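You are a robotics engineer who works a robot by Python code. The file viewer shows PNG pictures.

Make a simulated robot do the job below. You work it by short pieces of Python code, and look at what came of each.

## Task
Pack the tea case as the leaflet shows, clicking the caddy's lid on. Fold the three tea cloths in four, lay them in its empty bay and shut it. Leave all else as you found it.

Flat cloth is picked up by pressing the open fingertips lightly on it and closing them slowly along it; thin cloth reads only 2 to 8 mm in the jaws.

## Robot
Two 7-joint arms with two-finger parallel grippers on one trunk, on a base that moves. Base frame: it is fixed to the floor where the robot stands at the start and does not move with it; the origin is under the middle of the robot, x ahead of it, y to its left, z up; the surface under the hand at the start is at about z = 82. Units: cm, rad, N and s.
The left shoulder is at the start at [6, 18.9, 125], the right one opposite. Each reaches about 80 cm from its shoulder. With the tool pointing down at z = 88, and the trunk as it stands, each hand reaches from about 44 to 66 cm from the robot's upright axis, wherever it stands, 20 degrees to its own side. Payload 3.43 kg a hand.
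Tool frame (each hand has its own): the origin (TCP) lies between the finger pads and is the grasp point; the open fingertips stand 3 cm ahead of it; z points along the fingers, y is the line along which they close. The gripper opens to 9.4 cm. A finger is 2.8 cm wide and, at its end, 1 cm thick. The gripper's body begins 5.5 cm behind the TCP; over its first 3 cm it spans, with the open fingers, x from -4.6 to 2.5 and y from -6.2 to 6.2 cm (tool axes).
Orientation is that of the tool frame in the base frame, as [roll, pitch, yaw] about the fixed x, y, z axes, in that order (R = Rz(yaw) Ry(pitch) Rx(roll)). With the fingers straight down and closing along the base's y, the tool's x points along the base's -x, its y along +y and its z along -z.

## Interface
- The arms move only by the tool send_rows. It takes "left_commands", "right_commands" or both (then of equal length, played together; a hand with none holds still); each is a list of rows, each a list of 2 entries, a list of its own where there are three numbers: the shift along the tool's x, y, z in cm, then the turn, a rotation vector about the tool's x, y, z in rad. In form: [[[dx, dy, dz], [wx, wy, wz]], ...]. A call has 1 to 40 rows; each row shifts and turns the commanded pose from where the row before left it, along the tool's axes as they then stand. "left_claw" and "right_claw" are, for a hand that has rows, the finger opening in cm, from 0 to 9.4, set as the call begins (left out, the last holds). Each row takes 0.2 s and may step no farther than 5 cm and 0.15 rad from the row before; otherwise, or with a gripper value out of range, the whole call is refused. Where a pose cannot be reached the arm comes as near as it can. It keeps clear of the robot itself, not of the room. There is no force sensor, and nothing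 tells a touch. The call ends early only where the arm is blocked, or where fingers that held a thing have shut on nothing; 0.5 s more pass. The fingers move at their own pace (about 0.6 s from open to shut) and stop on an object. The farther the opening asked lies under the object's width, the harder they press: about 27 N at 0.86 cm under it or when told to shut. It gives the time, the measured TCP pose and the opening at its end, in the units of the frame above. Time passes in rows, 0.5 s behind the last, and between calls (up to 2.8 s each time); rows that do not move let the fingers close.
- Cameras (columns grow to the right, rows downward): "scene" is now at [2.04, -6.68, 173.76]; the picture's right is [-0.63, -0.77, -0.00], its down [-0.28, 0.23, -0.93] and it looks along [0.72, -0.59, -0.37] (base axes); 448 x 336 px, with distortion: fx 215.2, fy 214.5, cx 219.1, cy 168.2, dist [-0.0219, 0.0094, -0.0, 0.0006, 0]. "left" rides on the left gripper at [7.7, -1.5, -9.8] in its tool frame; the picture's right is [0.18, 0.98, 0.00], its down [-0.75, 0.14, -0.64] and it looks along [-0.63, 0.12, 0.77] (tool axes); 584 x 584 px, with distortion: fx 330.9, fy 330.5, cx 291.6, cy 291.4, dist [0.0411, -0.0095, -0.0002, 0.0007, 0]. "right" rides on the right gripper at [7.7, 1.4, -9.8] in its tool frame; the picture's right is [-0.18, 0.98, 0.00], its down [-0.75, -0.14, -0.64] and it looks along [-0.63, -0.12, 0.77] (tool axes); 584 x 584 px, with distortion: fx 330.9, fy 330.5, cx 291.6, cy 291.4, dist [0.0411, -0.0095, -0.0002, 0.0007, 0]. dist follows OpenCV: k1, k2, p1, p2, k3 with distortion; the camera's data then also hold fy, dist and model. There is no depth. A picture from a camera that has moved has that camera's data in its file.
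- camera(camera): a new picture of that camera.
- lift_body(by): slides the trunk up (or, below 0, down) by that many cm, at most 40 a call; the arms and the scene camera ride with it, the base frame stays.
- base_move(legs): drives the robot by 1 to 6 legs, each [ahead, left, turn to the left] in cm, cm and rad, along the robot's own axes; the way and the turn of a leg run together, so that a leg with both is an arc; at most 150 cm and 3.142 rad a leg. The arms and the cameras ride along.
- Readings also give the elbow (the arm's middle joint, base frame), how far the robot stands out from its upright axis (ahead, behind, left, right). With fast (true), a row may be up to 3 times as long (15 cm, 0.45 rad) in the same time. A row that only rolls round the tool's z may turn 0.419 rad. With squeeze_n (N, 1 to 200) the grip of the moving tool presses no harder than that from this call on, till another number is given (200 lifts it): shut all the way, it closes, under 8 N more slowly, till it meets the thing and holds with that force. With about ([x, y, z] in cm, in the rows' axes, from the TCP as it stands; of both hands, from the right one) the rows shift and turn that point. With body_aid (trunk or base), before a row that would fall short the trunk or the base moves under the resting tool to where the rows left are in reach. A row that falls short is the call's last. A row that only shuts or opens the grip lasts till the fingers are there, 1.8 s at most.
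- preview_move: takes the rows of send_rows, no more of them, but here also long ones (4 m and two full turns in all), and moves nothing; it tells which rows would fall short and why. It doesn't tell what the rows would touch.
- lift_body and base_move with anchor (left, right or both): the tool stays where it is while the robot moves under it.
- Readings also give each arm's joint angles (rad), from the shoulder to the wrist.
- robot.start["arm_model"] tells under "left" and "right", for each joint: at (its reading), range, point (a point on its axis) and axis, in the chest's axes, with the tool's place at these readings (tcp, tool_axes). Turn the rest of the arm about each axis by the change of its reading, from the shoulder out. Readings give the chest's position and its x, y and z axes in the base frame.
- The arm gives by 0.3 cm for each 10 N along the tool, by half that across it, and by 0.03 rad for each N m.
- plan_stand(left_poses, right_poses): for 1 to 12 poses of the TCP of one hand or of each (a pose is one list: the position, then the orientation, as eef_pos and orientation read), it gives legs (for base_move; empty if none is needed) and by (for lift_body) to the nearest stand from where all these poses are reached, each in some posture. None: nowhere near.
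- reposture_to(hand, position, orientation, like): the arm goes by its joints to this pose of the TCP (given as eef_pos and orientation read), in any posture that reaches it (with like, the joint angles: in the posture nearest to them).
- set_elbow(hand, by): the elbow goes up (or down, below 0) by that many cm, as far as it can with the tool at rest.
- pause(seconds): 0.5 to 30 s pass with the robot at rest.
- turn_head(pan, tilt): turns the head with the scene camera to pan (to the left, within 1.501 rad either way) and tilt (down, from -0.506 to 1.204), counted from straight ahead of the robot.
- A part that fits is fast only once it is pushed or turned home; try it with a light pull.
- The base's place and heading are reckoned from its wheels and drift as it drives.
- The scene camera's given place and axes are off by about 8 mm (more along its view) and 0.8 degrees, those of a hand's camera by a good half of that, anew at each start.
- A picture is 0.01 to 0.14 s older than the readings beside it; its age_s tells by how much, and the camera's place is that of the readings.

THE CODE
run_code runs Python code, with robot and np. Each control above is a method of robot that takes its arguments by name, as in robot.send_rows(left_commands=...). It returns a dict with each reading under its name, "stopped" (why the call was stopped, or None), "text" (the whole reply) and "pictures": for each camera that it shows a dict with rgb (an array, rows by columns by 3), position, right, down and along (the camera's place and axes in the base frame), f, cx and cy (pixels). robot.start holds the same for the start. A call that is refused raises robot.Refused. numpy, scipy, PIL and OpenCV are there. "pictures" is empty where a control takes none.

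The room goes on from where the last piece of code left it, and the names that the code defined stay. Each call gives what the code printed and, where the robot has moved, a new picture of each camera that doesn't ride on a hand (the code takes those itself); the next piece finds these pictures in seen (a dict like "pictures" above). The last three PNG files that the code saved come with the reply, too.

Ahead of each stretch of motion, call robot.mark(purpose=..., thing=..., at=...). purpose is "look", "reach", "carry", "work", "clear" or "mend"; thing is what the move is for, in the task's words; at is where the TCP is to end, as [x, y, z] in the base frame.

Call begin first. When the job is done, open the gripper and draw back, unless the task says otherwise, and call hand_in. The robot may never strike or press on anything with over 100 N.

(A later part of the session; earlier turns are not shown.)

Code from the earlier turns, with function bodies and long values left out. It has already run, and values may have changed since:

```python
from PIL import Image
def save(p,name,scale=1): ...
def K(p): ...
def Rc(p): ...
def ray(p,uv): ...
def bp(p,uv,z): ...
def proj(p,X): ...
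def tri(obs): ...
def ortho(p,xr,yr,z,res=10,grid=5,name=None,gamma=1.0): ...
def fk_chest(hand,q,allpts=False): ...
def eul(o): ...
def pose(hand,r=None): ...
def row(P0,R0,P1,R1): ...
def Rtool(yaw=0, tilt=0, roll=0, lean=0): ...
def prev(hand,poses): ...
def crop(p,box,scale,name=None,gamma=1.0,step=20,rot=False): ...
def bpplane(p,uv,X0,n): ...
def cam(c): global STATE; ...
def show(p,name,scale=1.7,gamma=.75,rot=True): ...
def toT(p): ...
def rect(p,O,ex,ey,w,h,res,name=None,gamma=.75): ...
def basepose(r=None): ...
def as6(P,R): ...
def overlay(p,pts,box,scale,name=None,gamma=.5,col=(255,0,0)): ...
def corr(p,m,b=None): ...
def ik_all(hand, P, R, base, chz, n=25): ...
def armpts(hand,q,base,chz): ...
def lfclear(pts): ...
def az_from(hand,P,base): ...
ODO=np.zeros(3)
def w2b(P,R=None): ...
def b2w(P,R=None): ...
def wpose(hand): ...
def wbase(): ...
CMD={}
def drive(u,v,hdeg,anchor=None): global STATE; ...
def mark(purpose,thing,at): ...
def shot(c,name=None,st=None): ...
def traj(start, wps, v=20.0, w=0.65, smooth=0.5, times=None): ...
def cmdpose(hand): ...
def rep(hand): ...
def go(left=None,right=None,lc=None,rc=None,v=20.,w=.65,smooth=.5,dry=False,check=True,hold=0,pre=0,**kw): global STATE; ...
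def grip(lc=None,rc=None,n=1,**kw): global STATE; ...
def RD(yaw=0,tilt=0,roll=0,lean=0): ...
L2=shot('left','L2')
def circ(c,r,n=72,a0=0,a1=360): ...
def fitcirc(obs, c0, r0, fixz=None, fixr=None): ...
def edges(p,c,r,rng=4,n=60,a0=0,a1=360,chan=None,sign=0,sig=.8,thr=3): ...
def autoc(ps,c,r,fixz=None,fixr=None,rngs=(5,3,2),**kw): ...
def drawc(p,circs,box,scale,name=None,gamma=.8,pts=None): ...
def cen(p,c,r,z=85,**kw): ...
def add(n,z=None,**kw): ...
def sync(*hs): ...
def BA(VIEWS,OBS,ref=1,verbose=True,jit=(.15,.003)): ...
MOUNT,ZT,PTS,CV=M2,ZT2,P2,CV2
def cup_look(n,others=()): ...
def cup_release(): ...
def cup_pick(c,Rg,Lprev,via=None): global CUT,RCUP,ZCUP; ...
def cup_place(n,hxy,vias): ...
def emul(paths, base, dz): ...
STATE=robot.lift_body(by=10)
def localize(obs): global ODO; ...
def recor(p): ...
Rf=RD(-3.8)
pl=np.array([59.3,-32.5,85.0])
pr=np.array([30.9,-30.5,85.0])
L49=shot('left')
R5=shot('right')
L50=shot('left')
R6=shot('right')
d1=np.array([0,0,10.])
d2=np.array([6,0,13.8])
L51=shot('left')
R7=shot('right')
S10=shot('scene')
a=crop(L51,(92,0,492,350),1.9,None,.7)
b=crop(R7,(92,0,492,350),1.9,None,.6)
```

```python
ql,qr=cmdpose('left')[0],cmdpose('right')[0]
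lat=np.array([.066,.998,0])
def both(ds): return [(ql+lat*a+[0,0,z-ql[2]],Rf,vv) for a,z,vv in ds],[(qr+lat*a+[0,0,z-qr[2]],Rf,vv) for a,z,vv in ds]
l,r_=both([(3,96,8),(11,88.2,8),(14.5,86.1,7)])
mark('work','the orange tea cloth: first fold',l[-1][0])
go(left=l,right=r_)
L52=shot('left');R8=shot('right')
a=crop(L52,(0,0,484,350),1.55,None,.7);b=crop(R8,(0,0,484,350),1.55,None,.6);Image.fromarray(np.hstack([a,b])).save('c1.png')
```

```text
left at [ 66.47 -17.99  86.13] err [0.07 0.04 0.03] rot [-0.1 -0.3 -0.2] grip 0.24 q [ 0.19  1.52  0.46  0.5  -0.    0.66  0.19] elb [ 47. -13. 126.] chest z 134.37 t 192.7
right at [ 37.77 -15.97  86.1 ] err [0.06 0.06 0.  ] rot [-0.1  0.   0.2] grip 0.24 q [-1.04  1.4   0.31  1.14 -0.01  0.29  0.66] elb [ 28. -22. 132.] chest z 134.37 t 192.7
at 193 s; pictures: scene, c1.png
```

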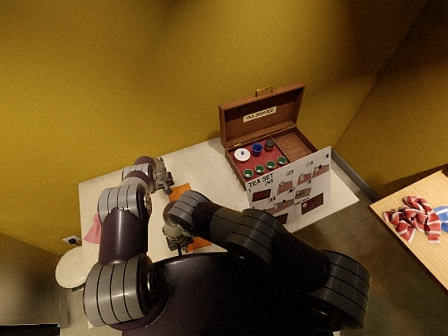

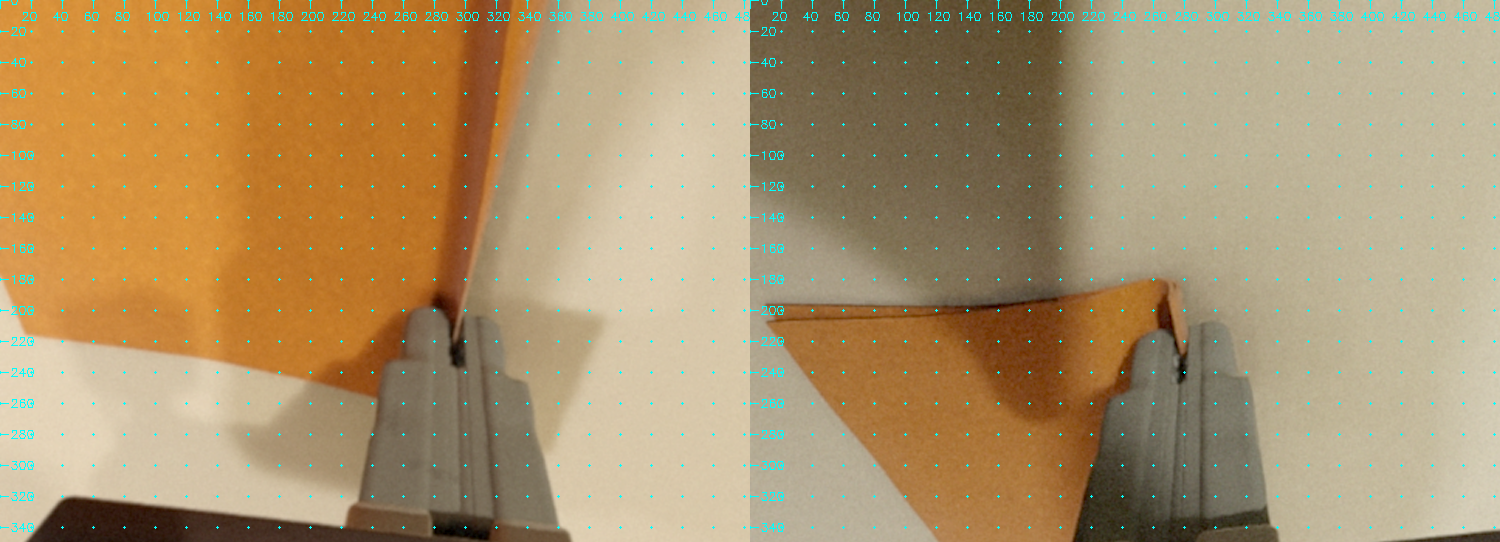

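```python
ql,qr=cmdpose('left')[0],cmdpose('right')[0]
mark('clear','the orange tea cloth',qr+[5,0,11])
grip(lc=3.0,rc=3.0)
go(left=[(ql+lat*2.2+[0,0,1.5],Rf,8),(ql+lat*4+[0,0,9],Rf,14),([58,0,101],RD(5)),([54,8,102],RD(10))],
   right=[(qr+lat*2.2+[0,0,1.5],Rf,8),(qr+lat*2+[1,0,8],RD(5),14),([41,-17,97],RD(35)),([43,-18,98],RD(60))])
L53=shot('left');R9=shot('right');S11=shot('scene')
show(L53,'l.png',1.6);show(R9,'r.png',1.6)
a=ortho(recor(L2),(44,80),(-106,-76),87.7,res=20,gamma=.75) if False else None
```

```text
left at [ 66.51 -18.01  86.09] err [ 0.1   0.02 -0.01] rot [-0.1 -0.2 -0.2] grip 2.95 q [0.19 1.52 0.45 0.49 0.   0.67 0.19] elb [ 47. -13. 126.] chest z 134.37 t 193.2
right at [ 37.75 -15.96  86.01] err [ 0.04  0.07 -0.09] rot [-0.2  0.1  0.2] grip 3.06 q [-1.04  1.4   0.31  1.14 -0.01  0.3   0.66] elb [ 28. -22. 131.] chest z 134.37 t 193.2
left at [ 54.     8.05 101.98] err [ 0.    0.05 -0.02] rot [-0.  -0.3 -0.4] grip 2.95 q [ 0.82  0.5   0.97  1.29  0.    0.37 -0.21] elb [ 41.   3. 146.] chest z 134.37 t 197.2
right at [ 43.06 -17.96  97.96] err [ 0.06  0.04 -0.04] rot [-0.1  0.1  0. ] grip 3.06 q [-0.94  1.09  0.29  1.3   0.    0.46 -0.56] elb [ 30. -25. 141.] chest z 134.37 t 197.2
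at 197 s; pictures: scene, l.png, r.png
```

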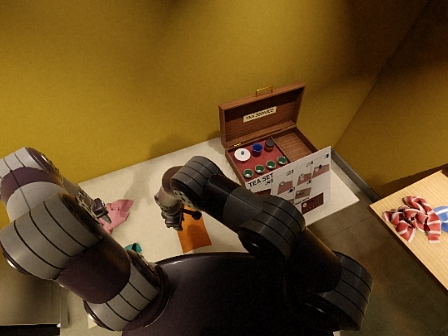

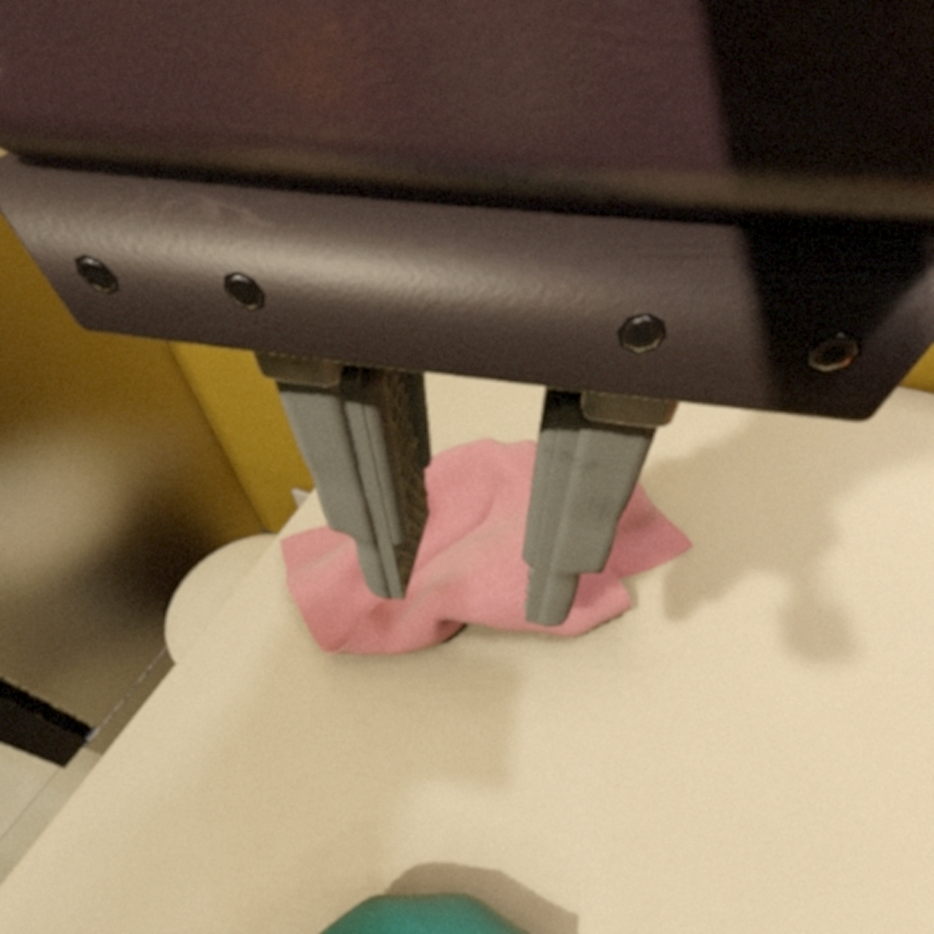

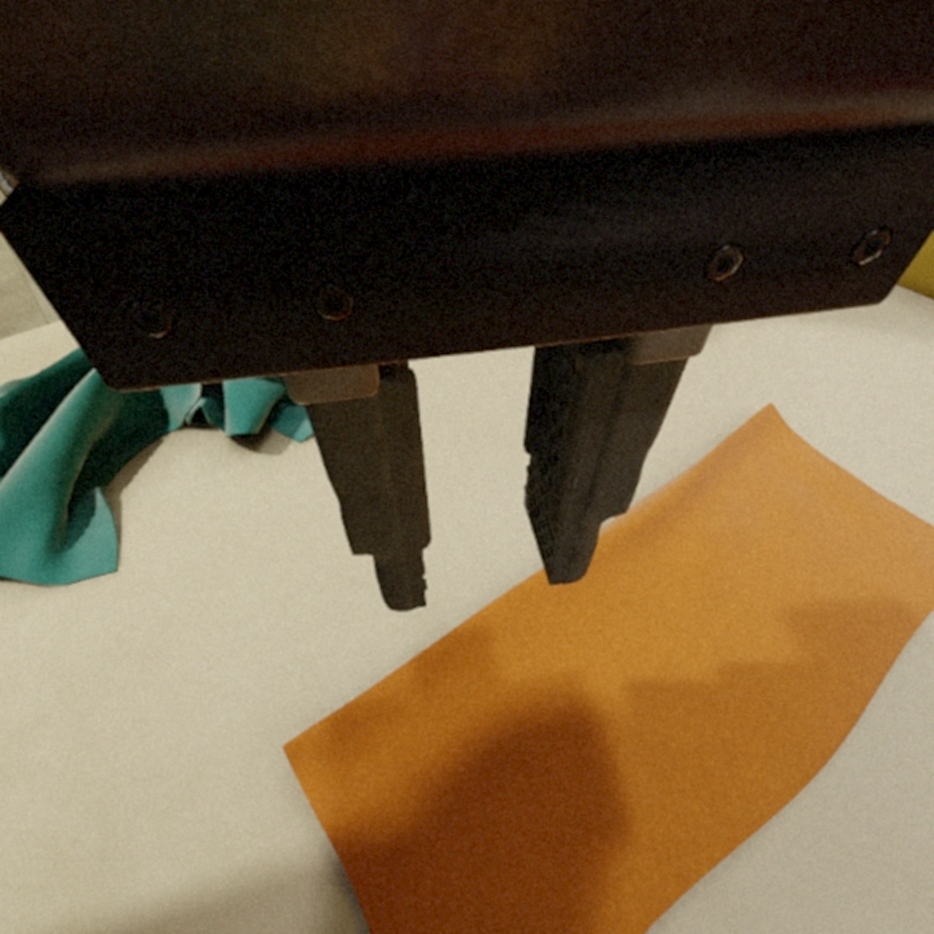

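```python
mark('reach','the orange tea cloth',[53.7,-28,98])
drive(20.5,-46,0);STN=4
rep('left');rep('right')
L54=shot('left');R10=shot('right');S12=shot('scene','S12')
ortho(R10,(28,76),(-42,-5),82.5,res=18,name='c1.png');crop(S12,(100,60,448,300),4,'s.png',.8,step=10);show(L54,'l.png',1.6)
```

```text
drive [ 20.4 -22.4] 0.453 stopped None took 2.7 base [ 20.18 -46.43] 0.46
left at [ 51.54   0.2  101.98] grip 2.95 q [ 0.82  0.5   0.97  1.29  0.01  0.37 -0.21] elb [ 42. -10. 147.] chest z 134.36 t 199.9
right at [ 53.12 -27.98  97.99] grip 3.06 q [-0.94  1.09  0.29  1.3   0.    0.46 -0.56] elb [ 44. -40. 141.] chest z 134.36 t 199.9
at 200 s; pictures: scene, c1.png, s.png, l.png
```

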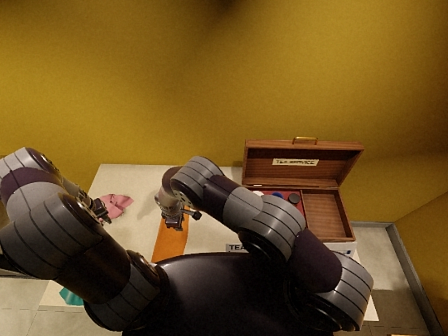

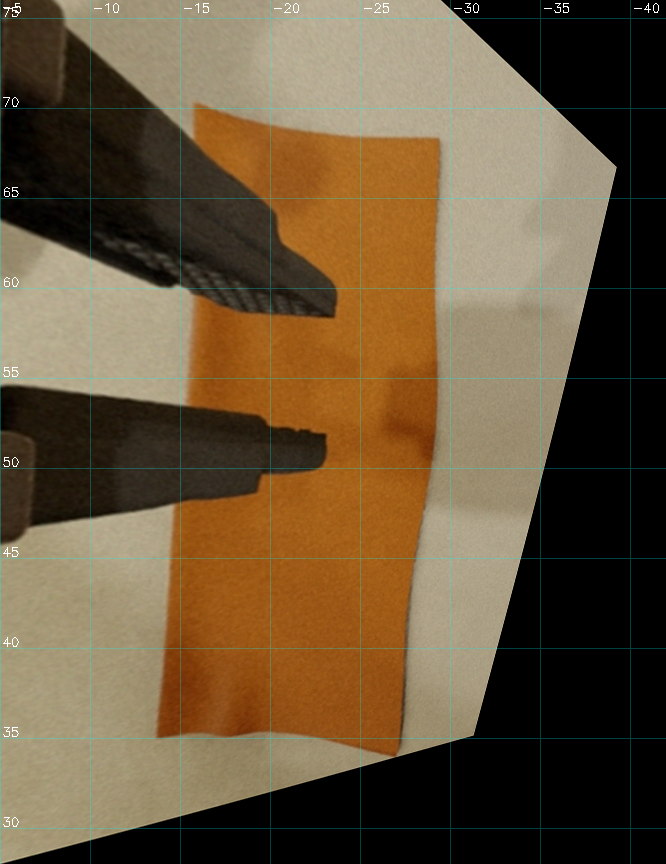

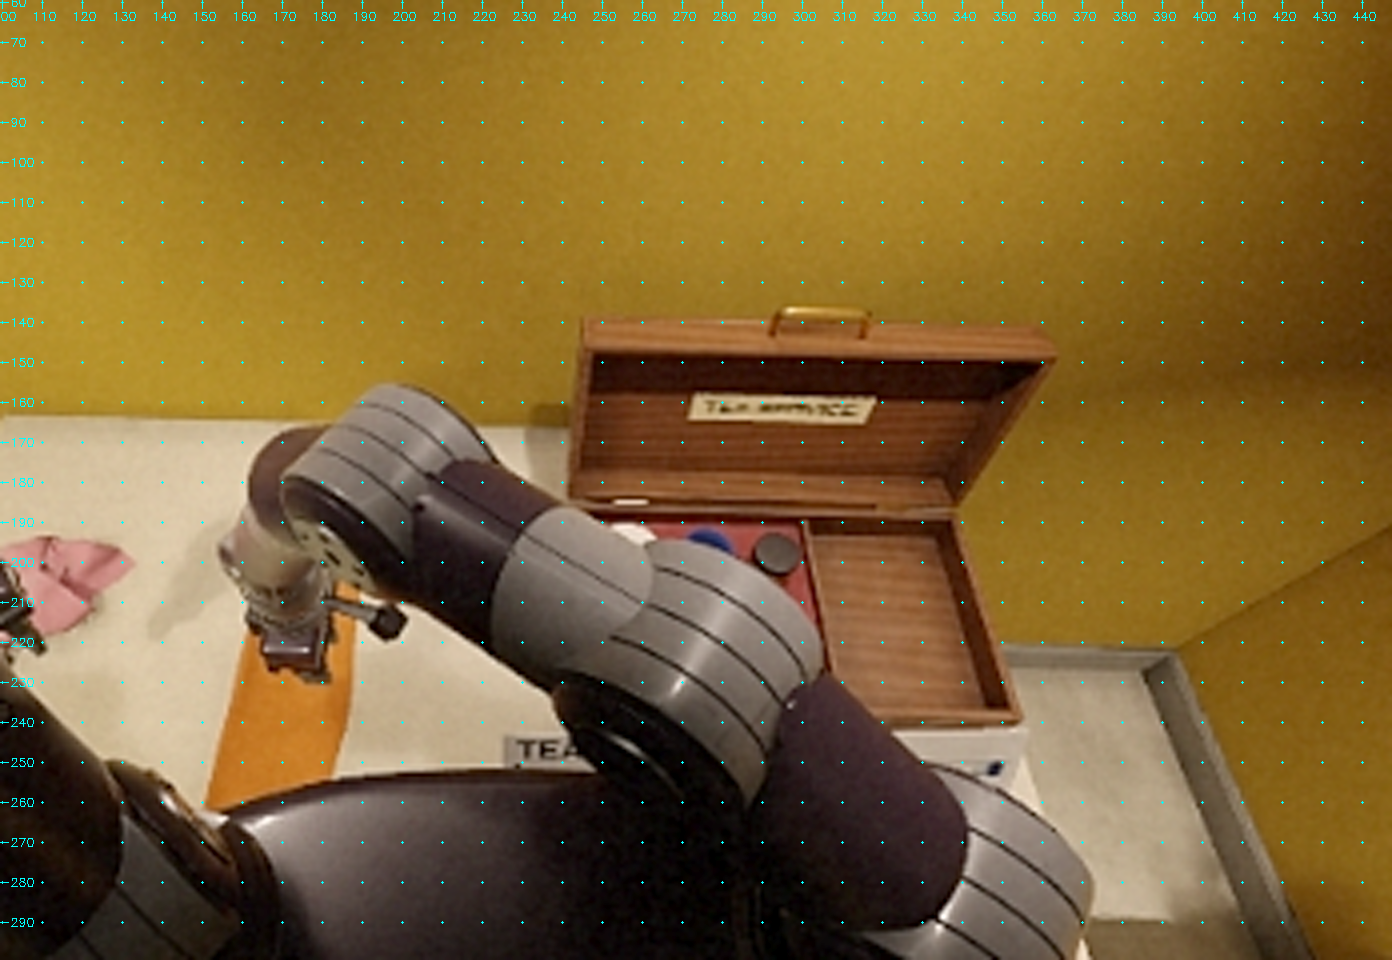

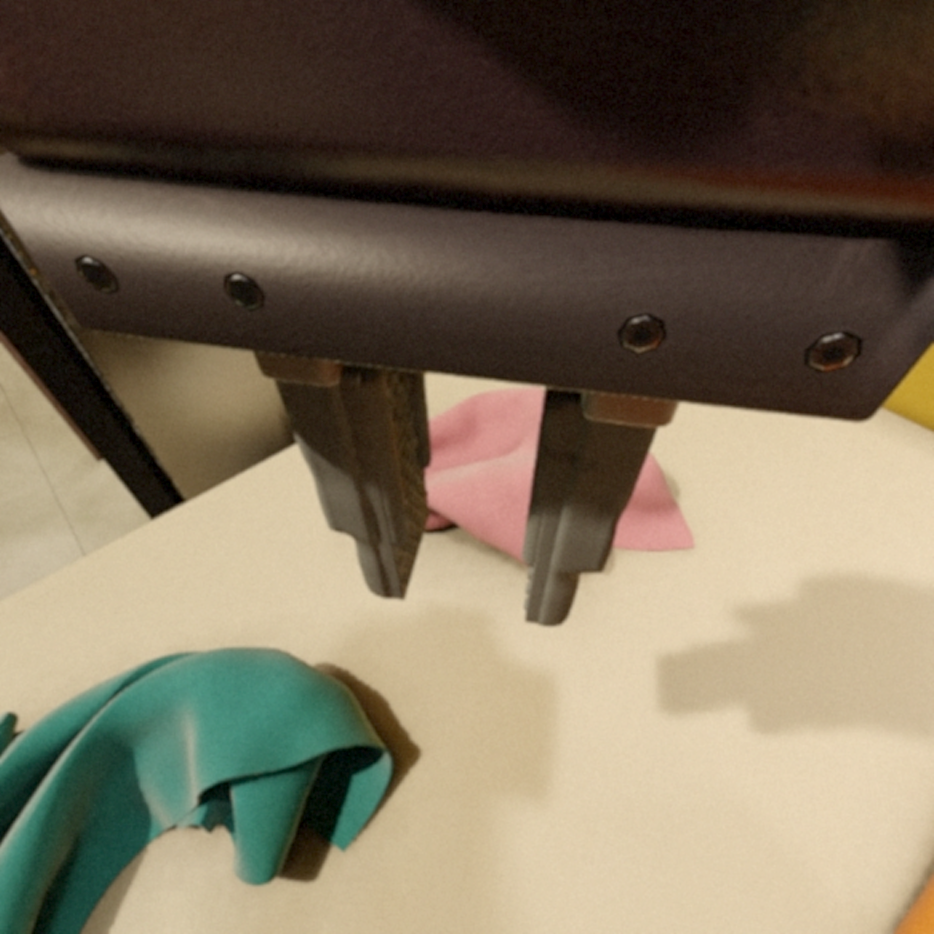

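```python
old=ODO.copy()
localize([(S12,{'lfTL':(225.3,243.3),'lidTL':(245,138.5),'lidTRf':(363.5,148.7),'cadtop':(293.7,197.7),'divB':(301,189.3),'caseFRt':(355.5,240.3),'tabFL':(99.5,163.5)})])
S12=recor(S12);R10=recor(R10);L54=recor(L54)
for z,pts in ((87.7,[(302,189.3),(337.5,189.5),(350.5,237),(309,236)]),(83.45,[(302.5,192.7),(333.5,193.3)])): print(bp(S12,pts,z).round(1))
print(bp(CV['L2'],[(273,308),(226,177),(96,208.5),(175.5,329)],87.6).round(1),bp(CV['L2'],[(182,310),(264,296)],83.45).round(1))
ortho(R10,(28,76),(-42,-5),82.5,res=18,name='c1.png');
```

```text
ODO [0.34 0.27] -0.22 rms 0.58 base [ 2.023e+01 -4.632e+01  1.000e-02]
[[  72.7  -83.6   87.7]
 [  72.5 -100.5   87.7]
 [  49.7  -98.9   87.7]
 [  50.3  -81.7   87.7]]
[[  73.2  -85.2   83.4]
 [  72.8 -100.5   83.4]]
[[  72.5  -82.9   87.6]
 [  50.4  -82.    87.6]
 [  50.   -99.4   87.6]
 [  72.8 -100.3   87.6]] [[  72.3 -100.    83.4]
 [  73.   -84.8   83.4]]
at 200 s; pictures: c1.png
```

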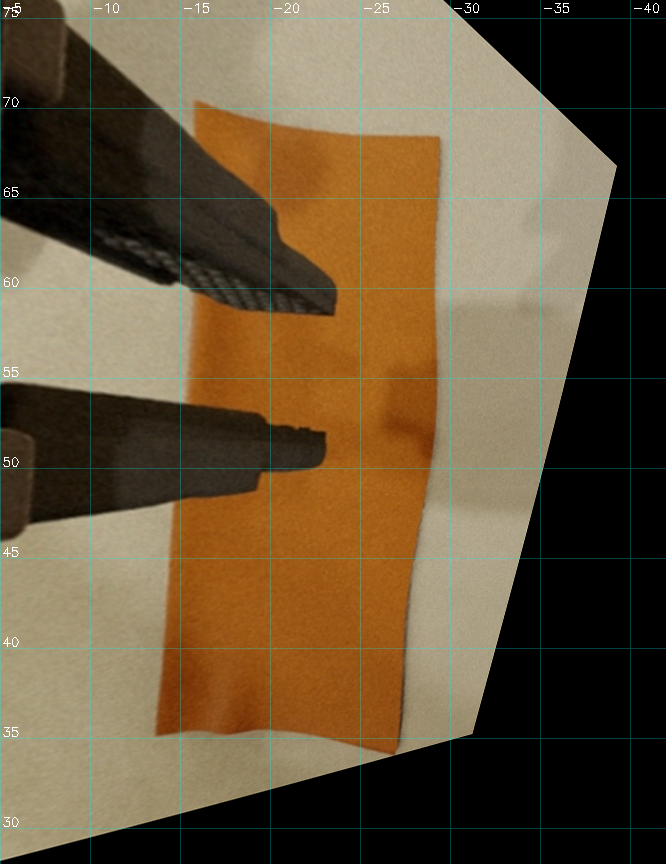

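```python
sync();Rs=RD(86.3);pc=np.array([51.95,-22.1,85.1])
mark('reach','the orange tea cloth',pc)
go(right=[(pc+[0,0,5],Rs,12),(pc+[0,0,1.5],Rs,8),(pc,Rs,3)],rc=5.5)
R11=shot('right')
mark('work','the orange tea cloth: pinch',pc)
grip(rc=0,squeeze_n=7.5)
R12=shot('right');S13=shot('scene')
a=ortho(R11,(32,72),(-36,-10),82.5,res=20);b=ortho(R12,(32,72),(-36,-10),82.5,res=20);Image.fromarray(np.hstack([a,b])).save('c1.png')
crop(R12,(0,0,584,400),2.2,'c2.png',.7);
```

```text
PREVIEW 12 rows: right hand would fall short: row 11 (row 11: the arm would meet the robot's body; short by 0.3 cm and 0.0 rad; the last pose is in reach with the trunk moved by -5.0 cm; with body_aid the robot looks for a place from which the rows are in reach)
right at [ 53.21 -27.99  97.99] grip 0.0 q [-0.94  1.09  0.29  1.3   0.    0.46 -0.56] elb [ 44. -40. 141.] chest z 134.36 t 202.1
at 202 s; pictures: scene, c1.png, c2.png
```

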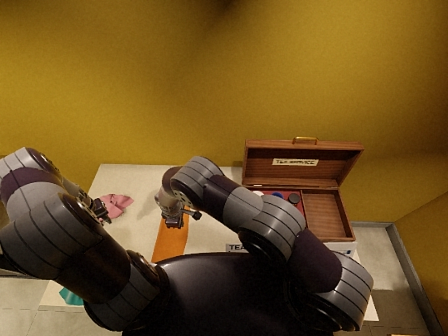

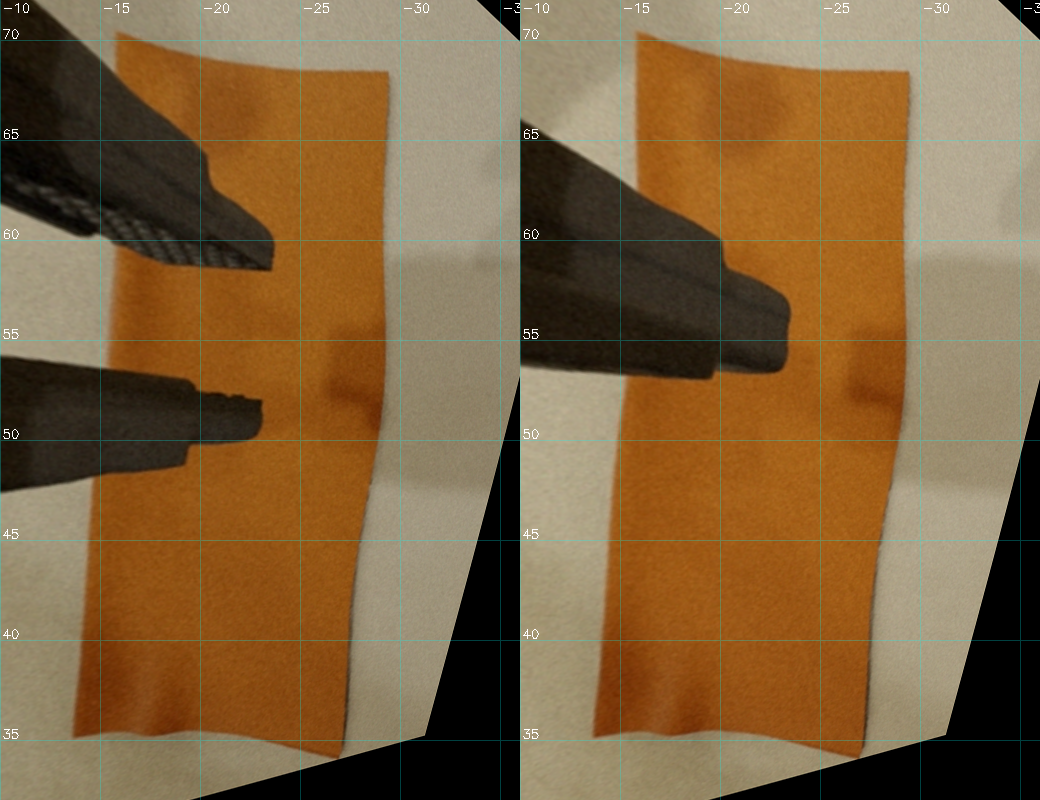

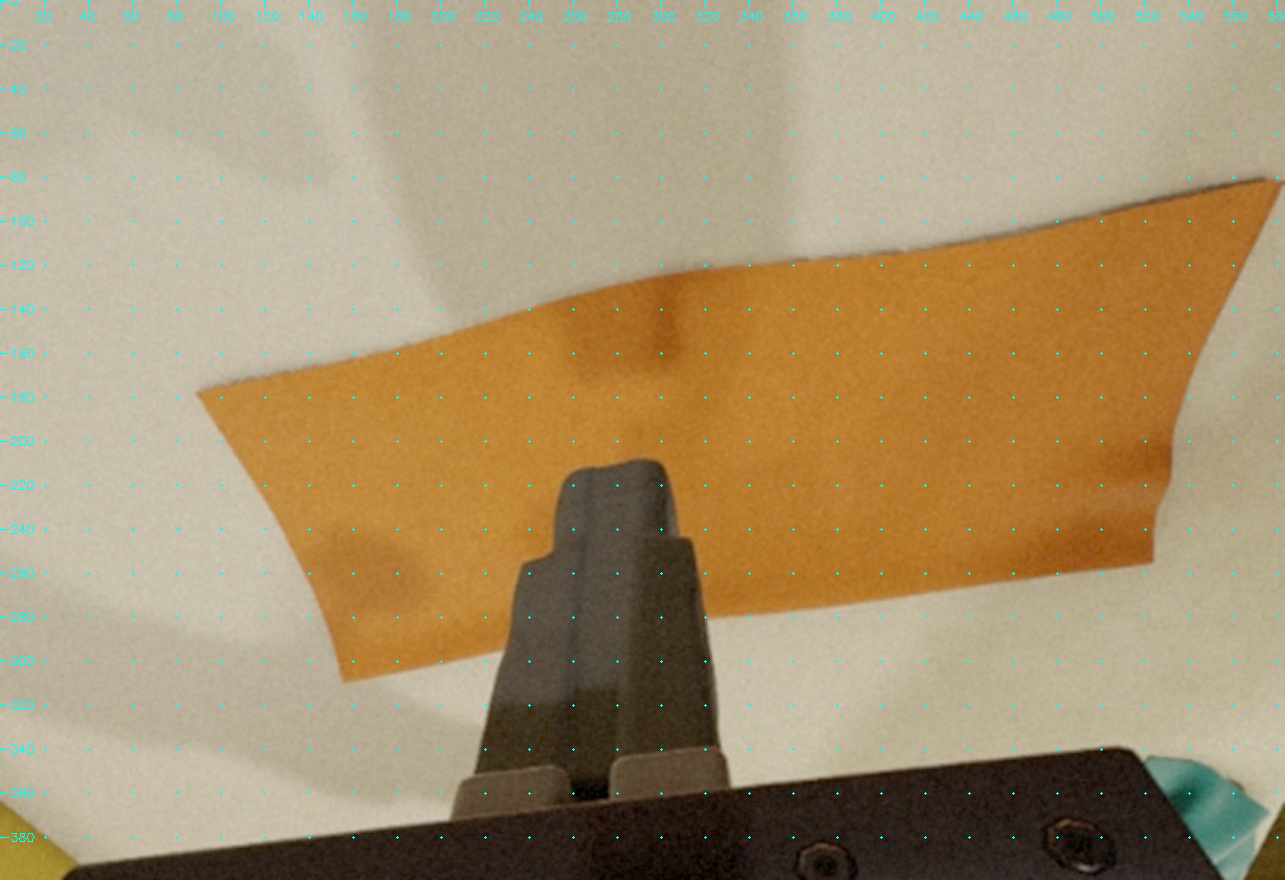

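```python
_go=go
def go(*a,**k):
    ok=_go(*a,**k)
    if not ok and not k.get('dry'): raise Exception('move not completed')
    return ok
def lift(by,**kw):
    global STATE
    STATE=robot.lift_body(by=by,**kw);CMD.clear();print('trunk',STATE['chest position'][2],STATE['stopped'])
mark('reach','the orange tea cloth',pc)
lift(-5)
go(right=[(pc+[0,0,4],Rs,9),(pc+[0,0,1.5],Rs,6),(pc,Rs,3)],rc=5.5)
R11=shot('right')
mark('work','the orange tea cloth: pinch',pc)
grip(rc=0,squeeze_n=7.5)
R12=shot('right');S13=shot('scene')
a=ortho(R11,(32,72),(-36,-10),82.5,res=20);b=ortho(R12,(32,72),(-36,-10),82.5,res=20);Image.fromarray(np.hstack([a,b])).save('c1.png')
crop(R12,(0,0,584,400),2.2,'c2.png',.7);
```

```text
trunk 129.51 None
right at [ 51.96 -22.04  85.35] err [0.01 0.06 0.25] rot [ 0.2 -0.  -0. ] grip 5.52 q [-1.03  1.49  0.16  0.88  0.    0.61 -0.48] elb [ 43. -38. 126.] chest z 129.52 t 205.8
right at [ 52.01 -21.92  85.34] err [0.06 0.18 0.24] rot [ 0.2 -0.2  0.2] grip 1.01 q [-1.03  1.49  0.16  0.88 -0.    0.6  -0.48] elb [ 42. -38. 126.] chest z 129.51 t 209.6
at 210 s; pictures: scene, c1.png, c2.png
```

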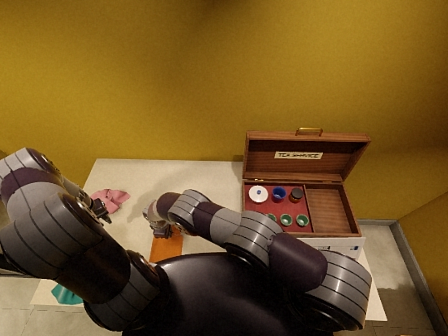

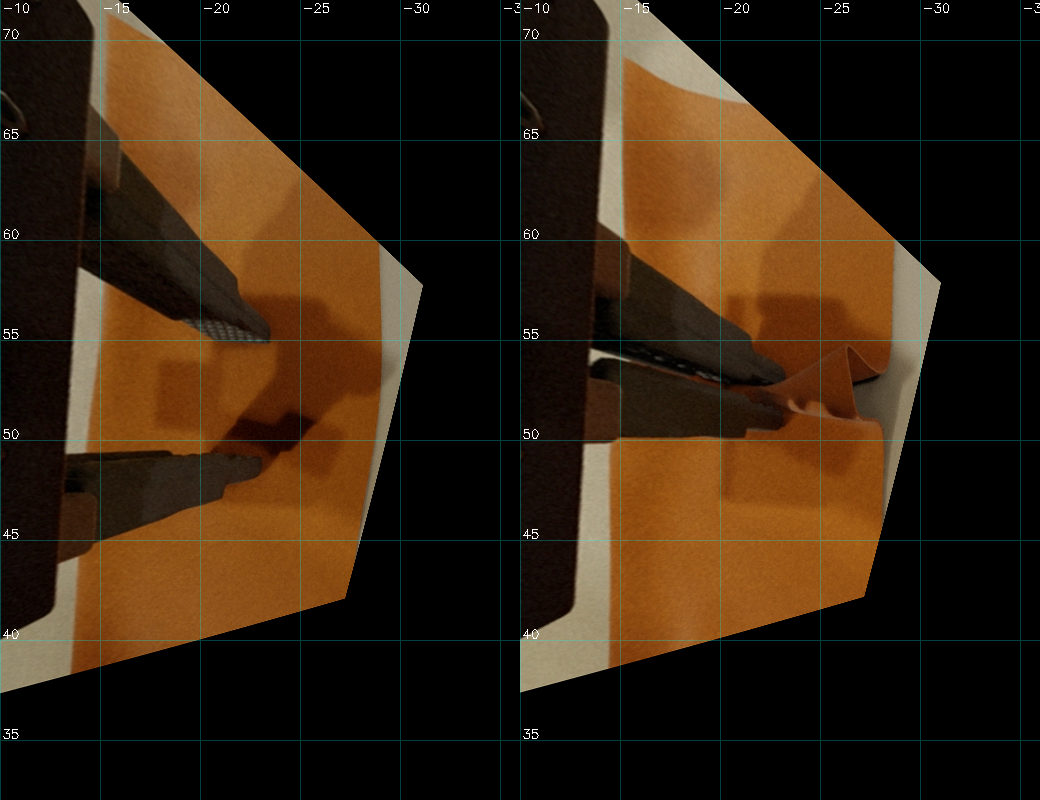

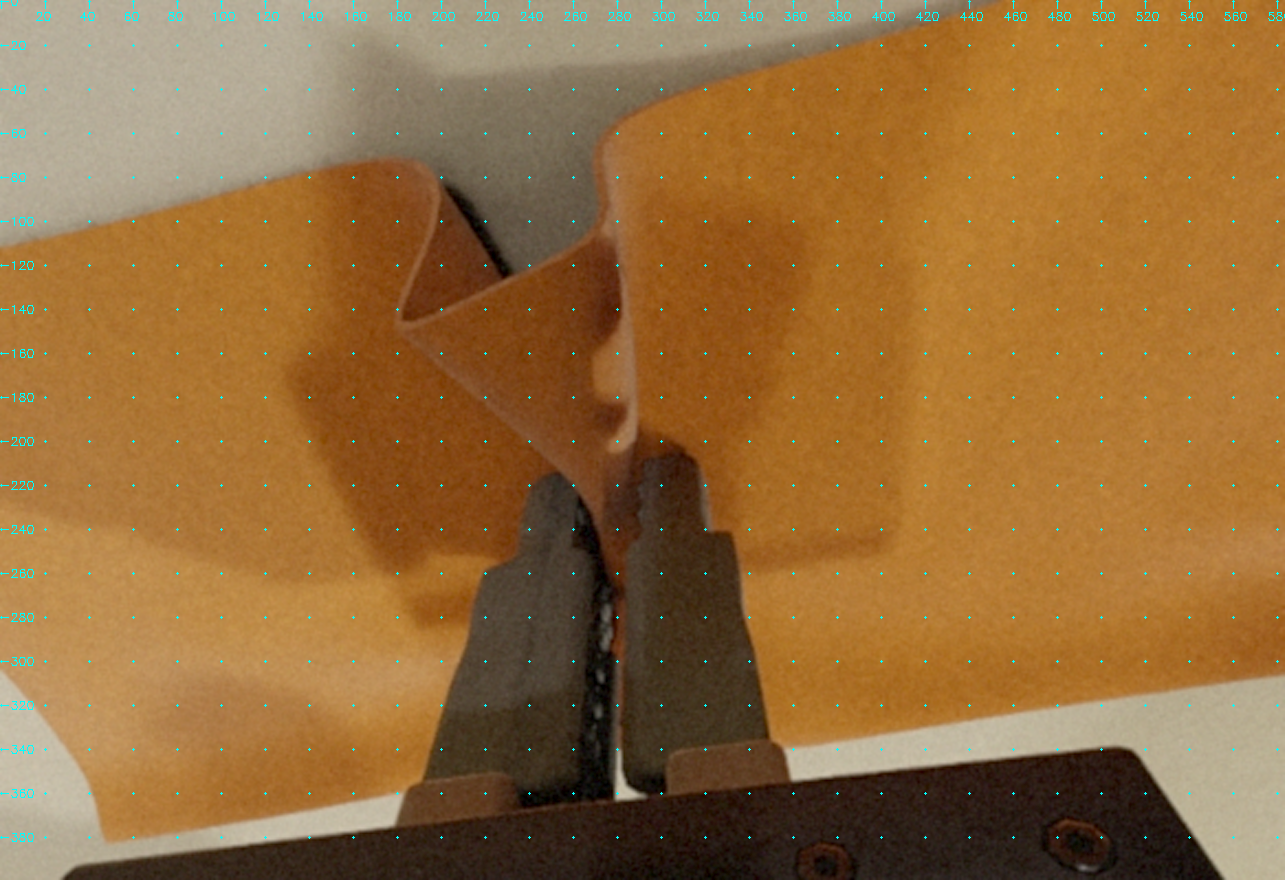

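```python
mark('work','the orange tea cloth: second fold',[54,-26,104])
go(right=[(pc+[0,0,13],Rs,10),([53,-24,104.5],Rs,10)],rc=0,squeeze_n=20,pre=1)
R13=shot('right');S14=shot('scene');L55=shot('left')
crop(R13,(0,0,584,400),2.2,'c2.png',.7);crop(S14,(120,150,240,270),8,'s.png',.8,step=10);
```

```text
right at [ 52.98 -24.   104.47] err [-0.02  0.   -0.03] rot [-0.2 -0.   0.2] grip 0.37 q [-0.99  0.9   0.22  1.31 -0.    0.72 -0.51] elb [ 42. -41. 143.] chest z 129.49 t 212.8
at 214 s; pictures: scene, c2.png, s.png
```

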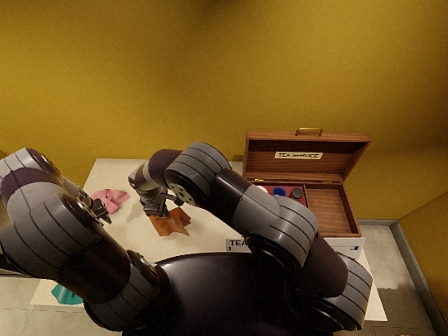

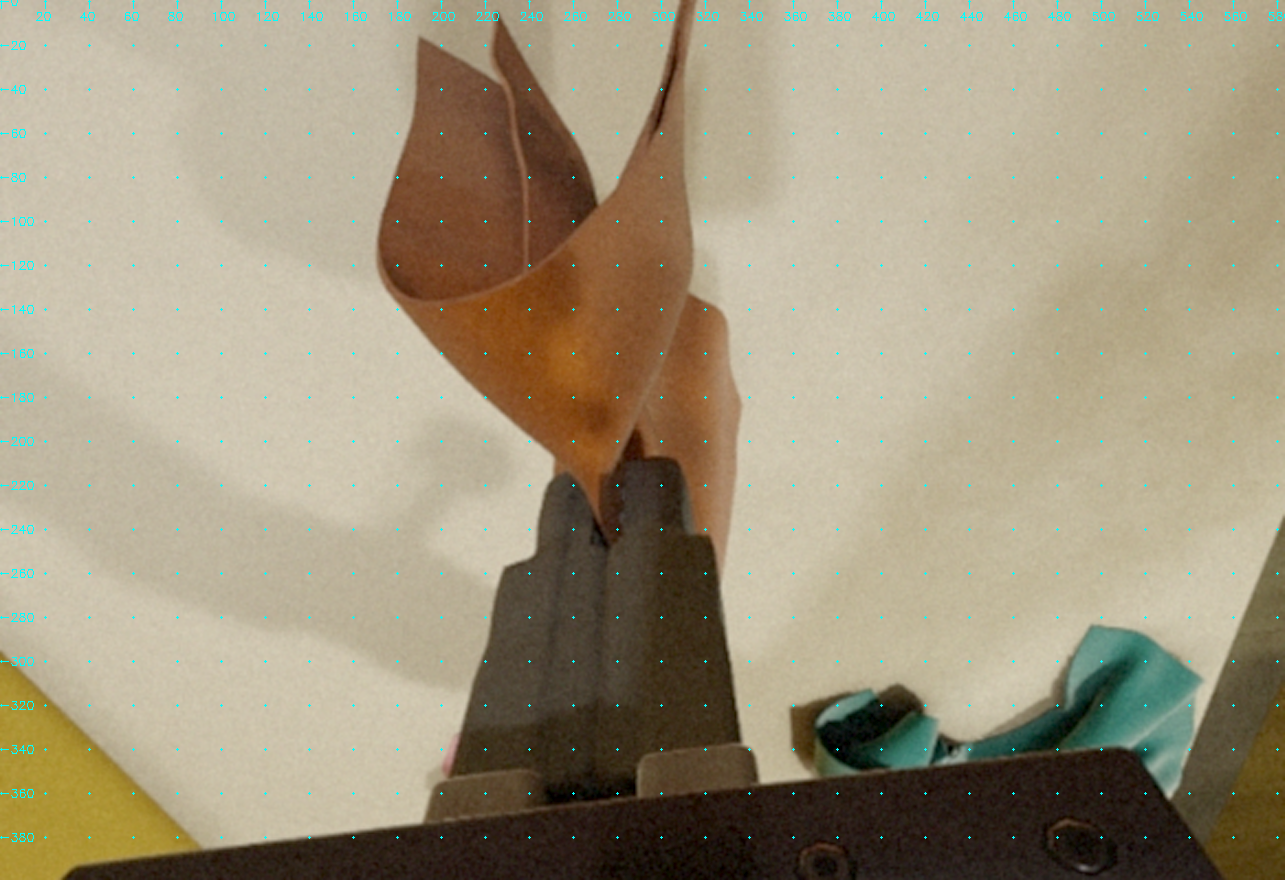

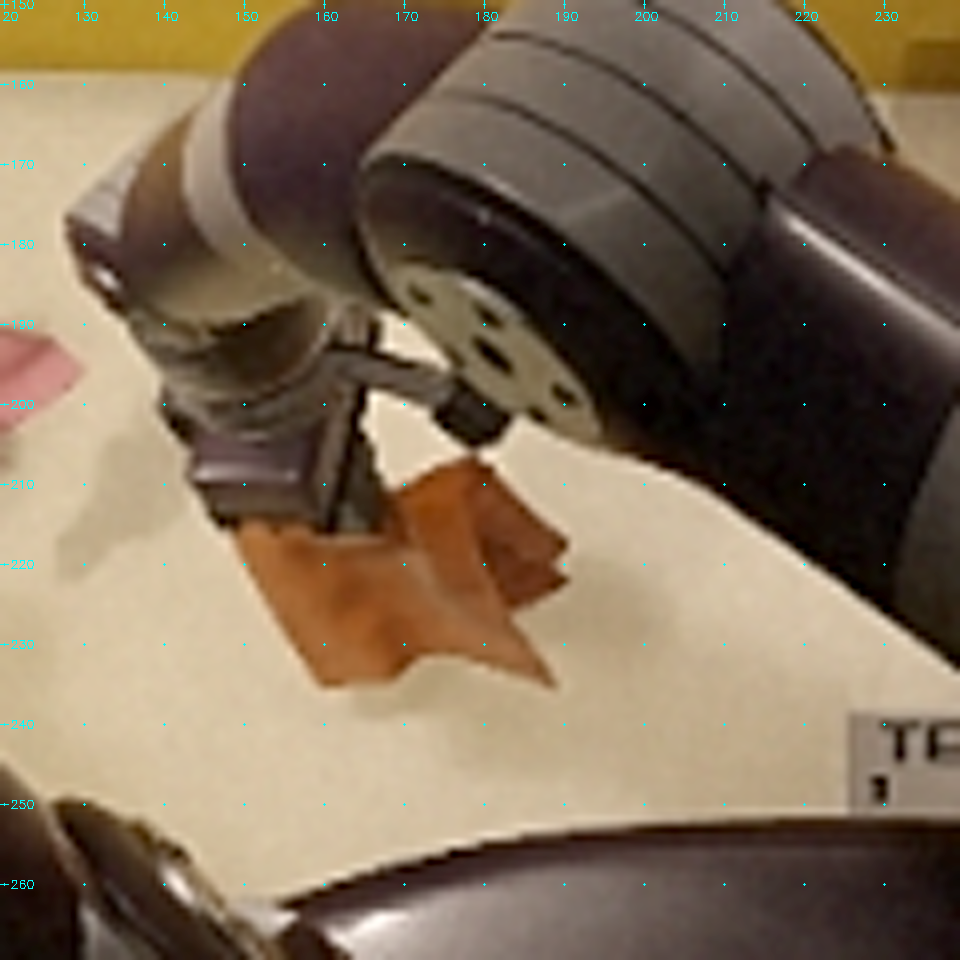

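```python
P,R=wpose('right')
for a,b in (((189,235.5),(313,-8)),((190.5,217.5),(190,16)),((190.5,221.7),(226,8)),((179,206.3),(172,120)),((160,235),(336,182))):
    X,e=tri([(S14,a),(R13,b)]);print((X-P).round(1),np.round(e,1))
show(L55,'l.png',1.6)
```

```text
[ -3.5  -7.7 -18.3] [0.2 1.6]
[  3.9  -8.1 -16.7] [0.5 4.2]
[  1.8  -8.1 -16.6] [0.1 0.6]
[ 3.8 -4.9 -6. ] [0.  0.6]
[ -3.2   4.3 -18.3] [0.4 2.2]
at 214 s; pictures: l.png
```

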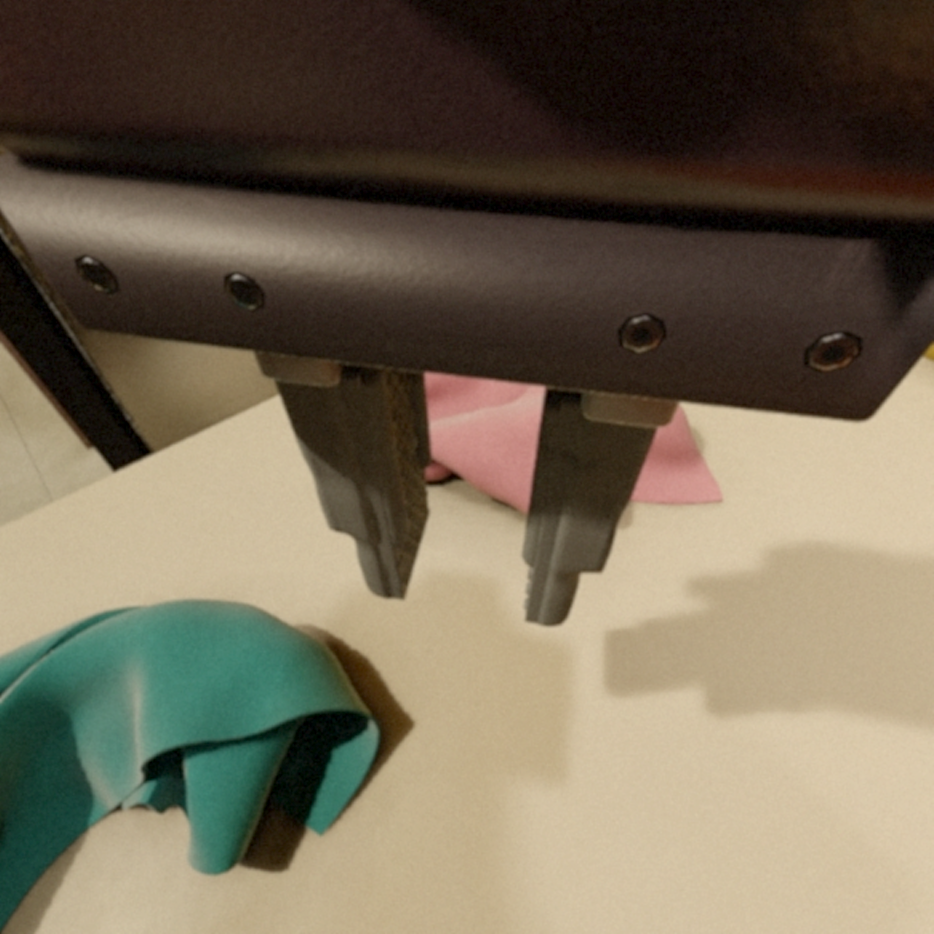

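```python
sync();Rb=RD(88)
mark('carry','the orange tea cloth',[69,-91.2,87.3])
go(right=[([55,-38,109.5],Rb),([54.5,-78,109.5],Rb),([51.5,-90.3,108.5],Rb,15),([50.2,-90.3,104],Rb,9)],v=18)
R14=shot('right');S15=shot('scene')
crop(R14,(0,0,584,400),2.2,'c2.png',.7);crop(S15,(260,150,400,270),8,'s.png',.8,step=10);
```

```text
right at [ 50.12 -90.32 103.64] err [-0.08 -0.02 -0.36] rot [ 0.2  0.3 -0.1] grip 0.37 q [ 0.82  0.51  0.5   1.82 -0.    0.32 -2.35] elb [ 42. -82. 149.] chest z 129.48 t 220.2
at 220 s; pictures: scene, c2.png, s.png
```

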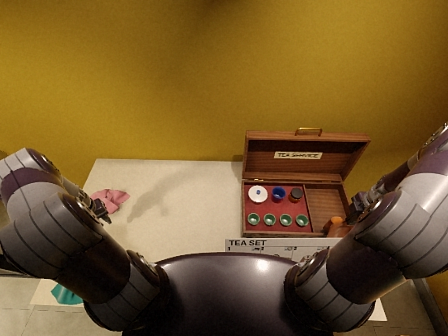

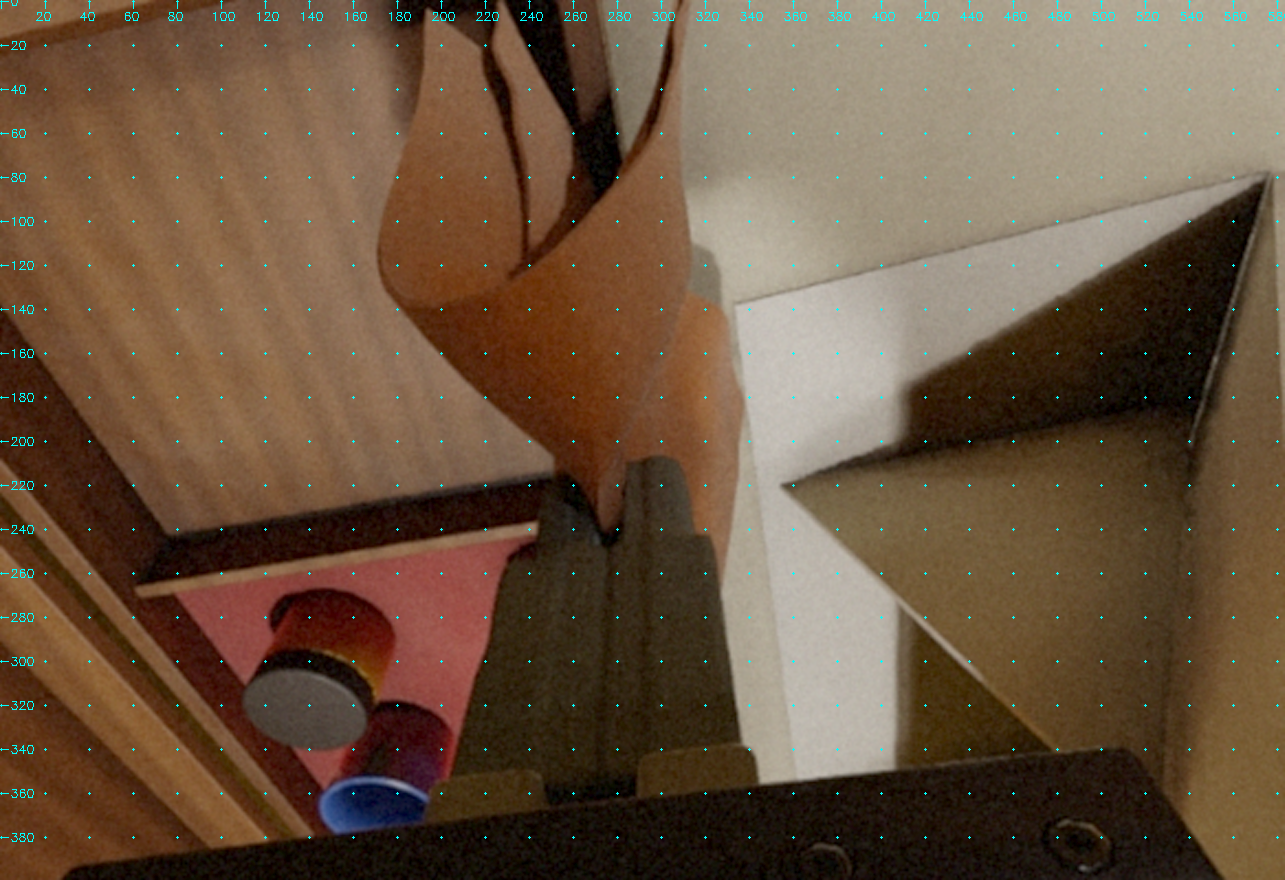

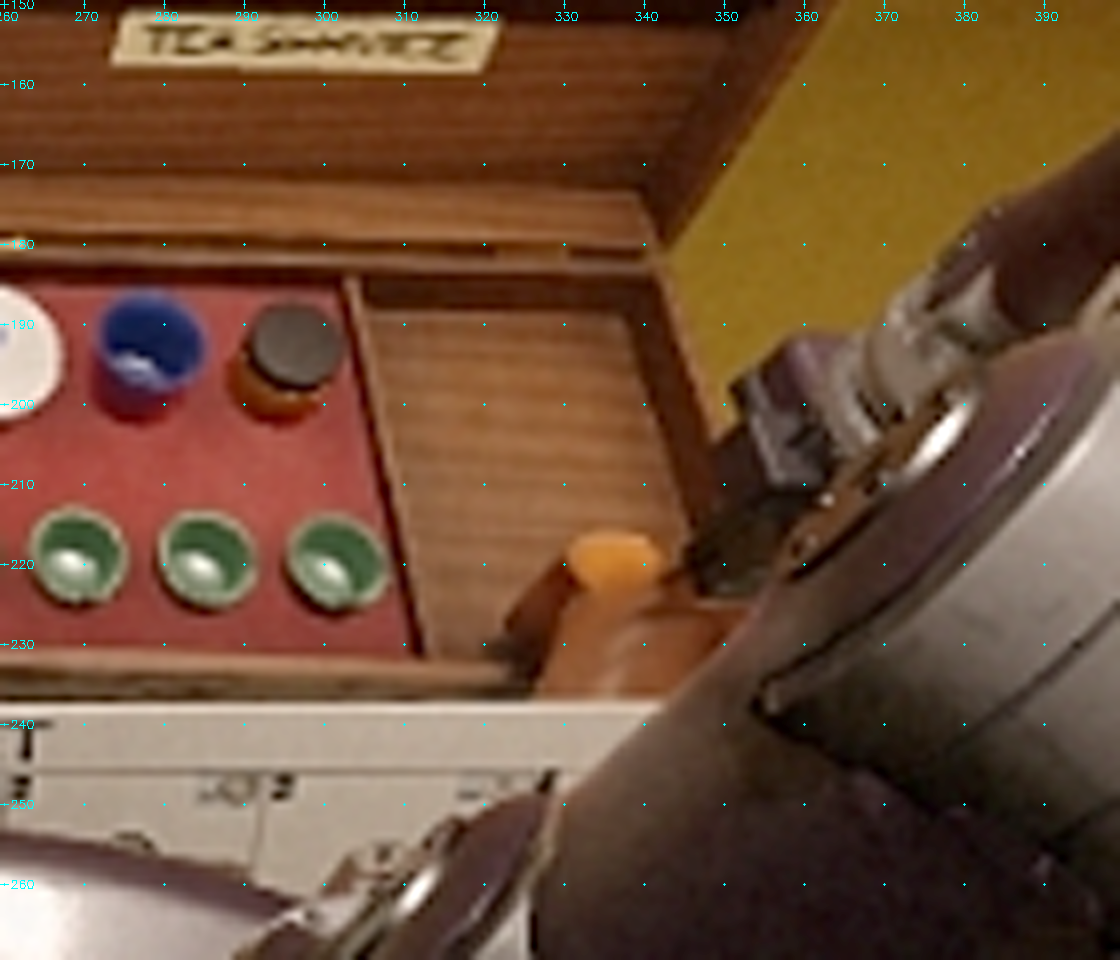

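```python
sync()
go(right=[([50.2,-89.9,100.6],Rb,8),([53.5,-90.1,99.5],Rb,8),([58.5,-90.4,97.2],Rb,8),([63.5,-90.7,93.3],Rb,8),([67,-90.9,89.5],Rb,8),([68.8,-91,87.4],Rb,6)])
R15=shot('right');S16=shot('scene')
crop(R15,(0,0,584,400),2.2,'c2.png',.7);crop(S16,(260,150,400,270),8,'s.png',.8,step=10);
```

```text
right at [ 68.8  -91.02  87.48] err [-0.   -0.02  0.08] rot [ 0.3 -0.2 -0.1] grip 0.37 q [ 0.56  1.38  0.23  0.92  0.01  0.61 -2.1 ] elb [ 53. -81. 128.] chest z 129.51 t 224.7
at 225 s; pictures: scene, c2.png, s.png
```

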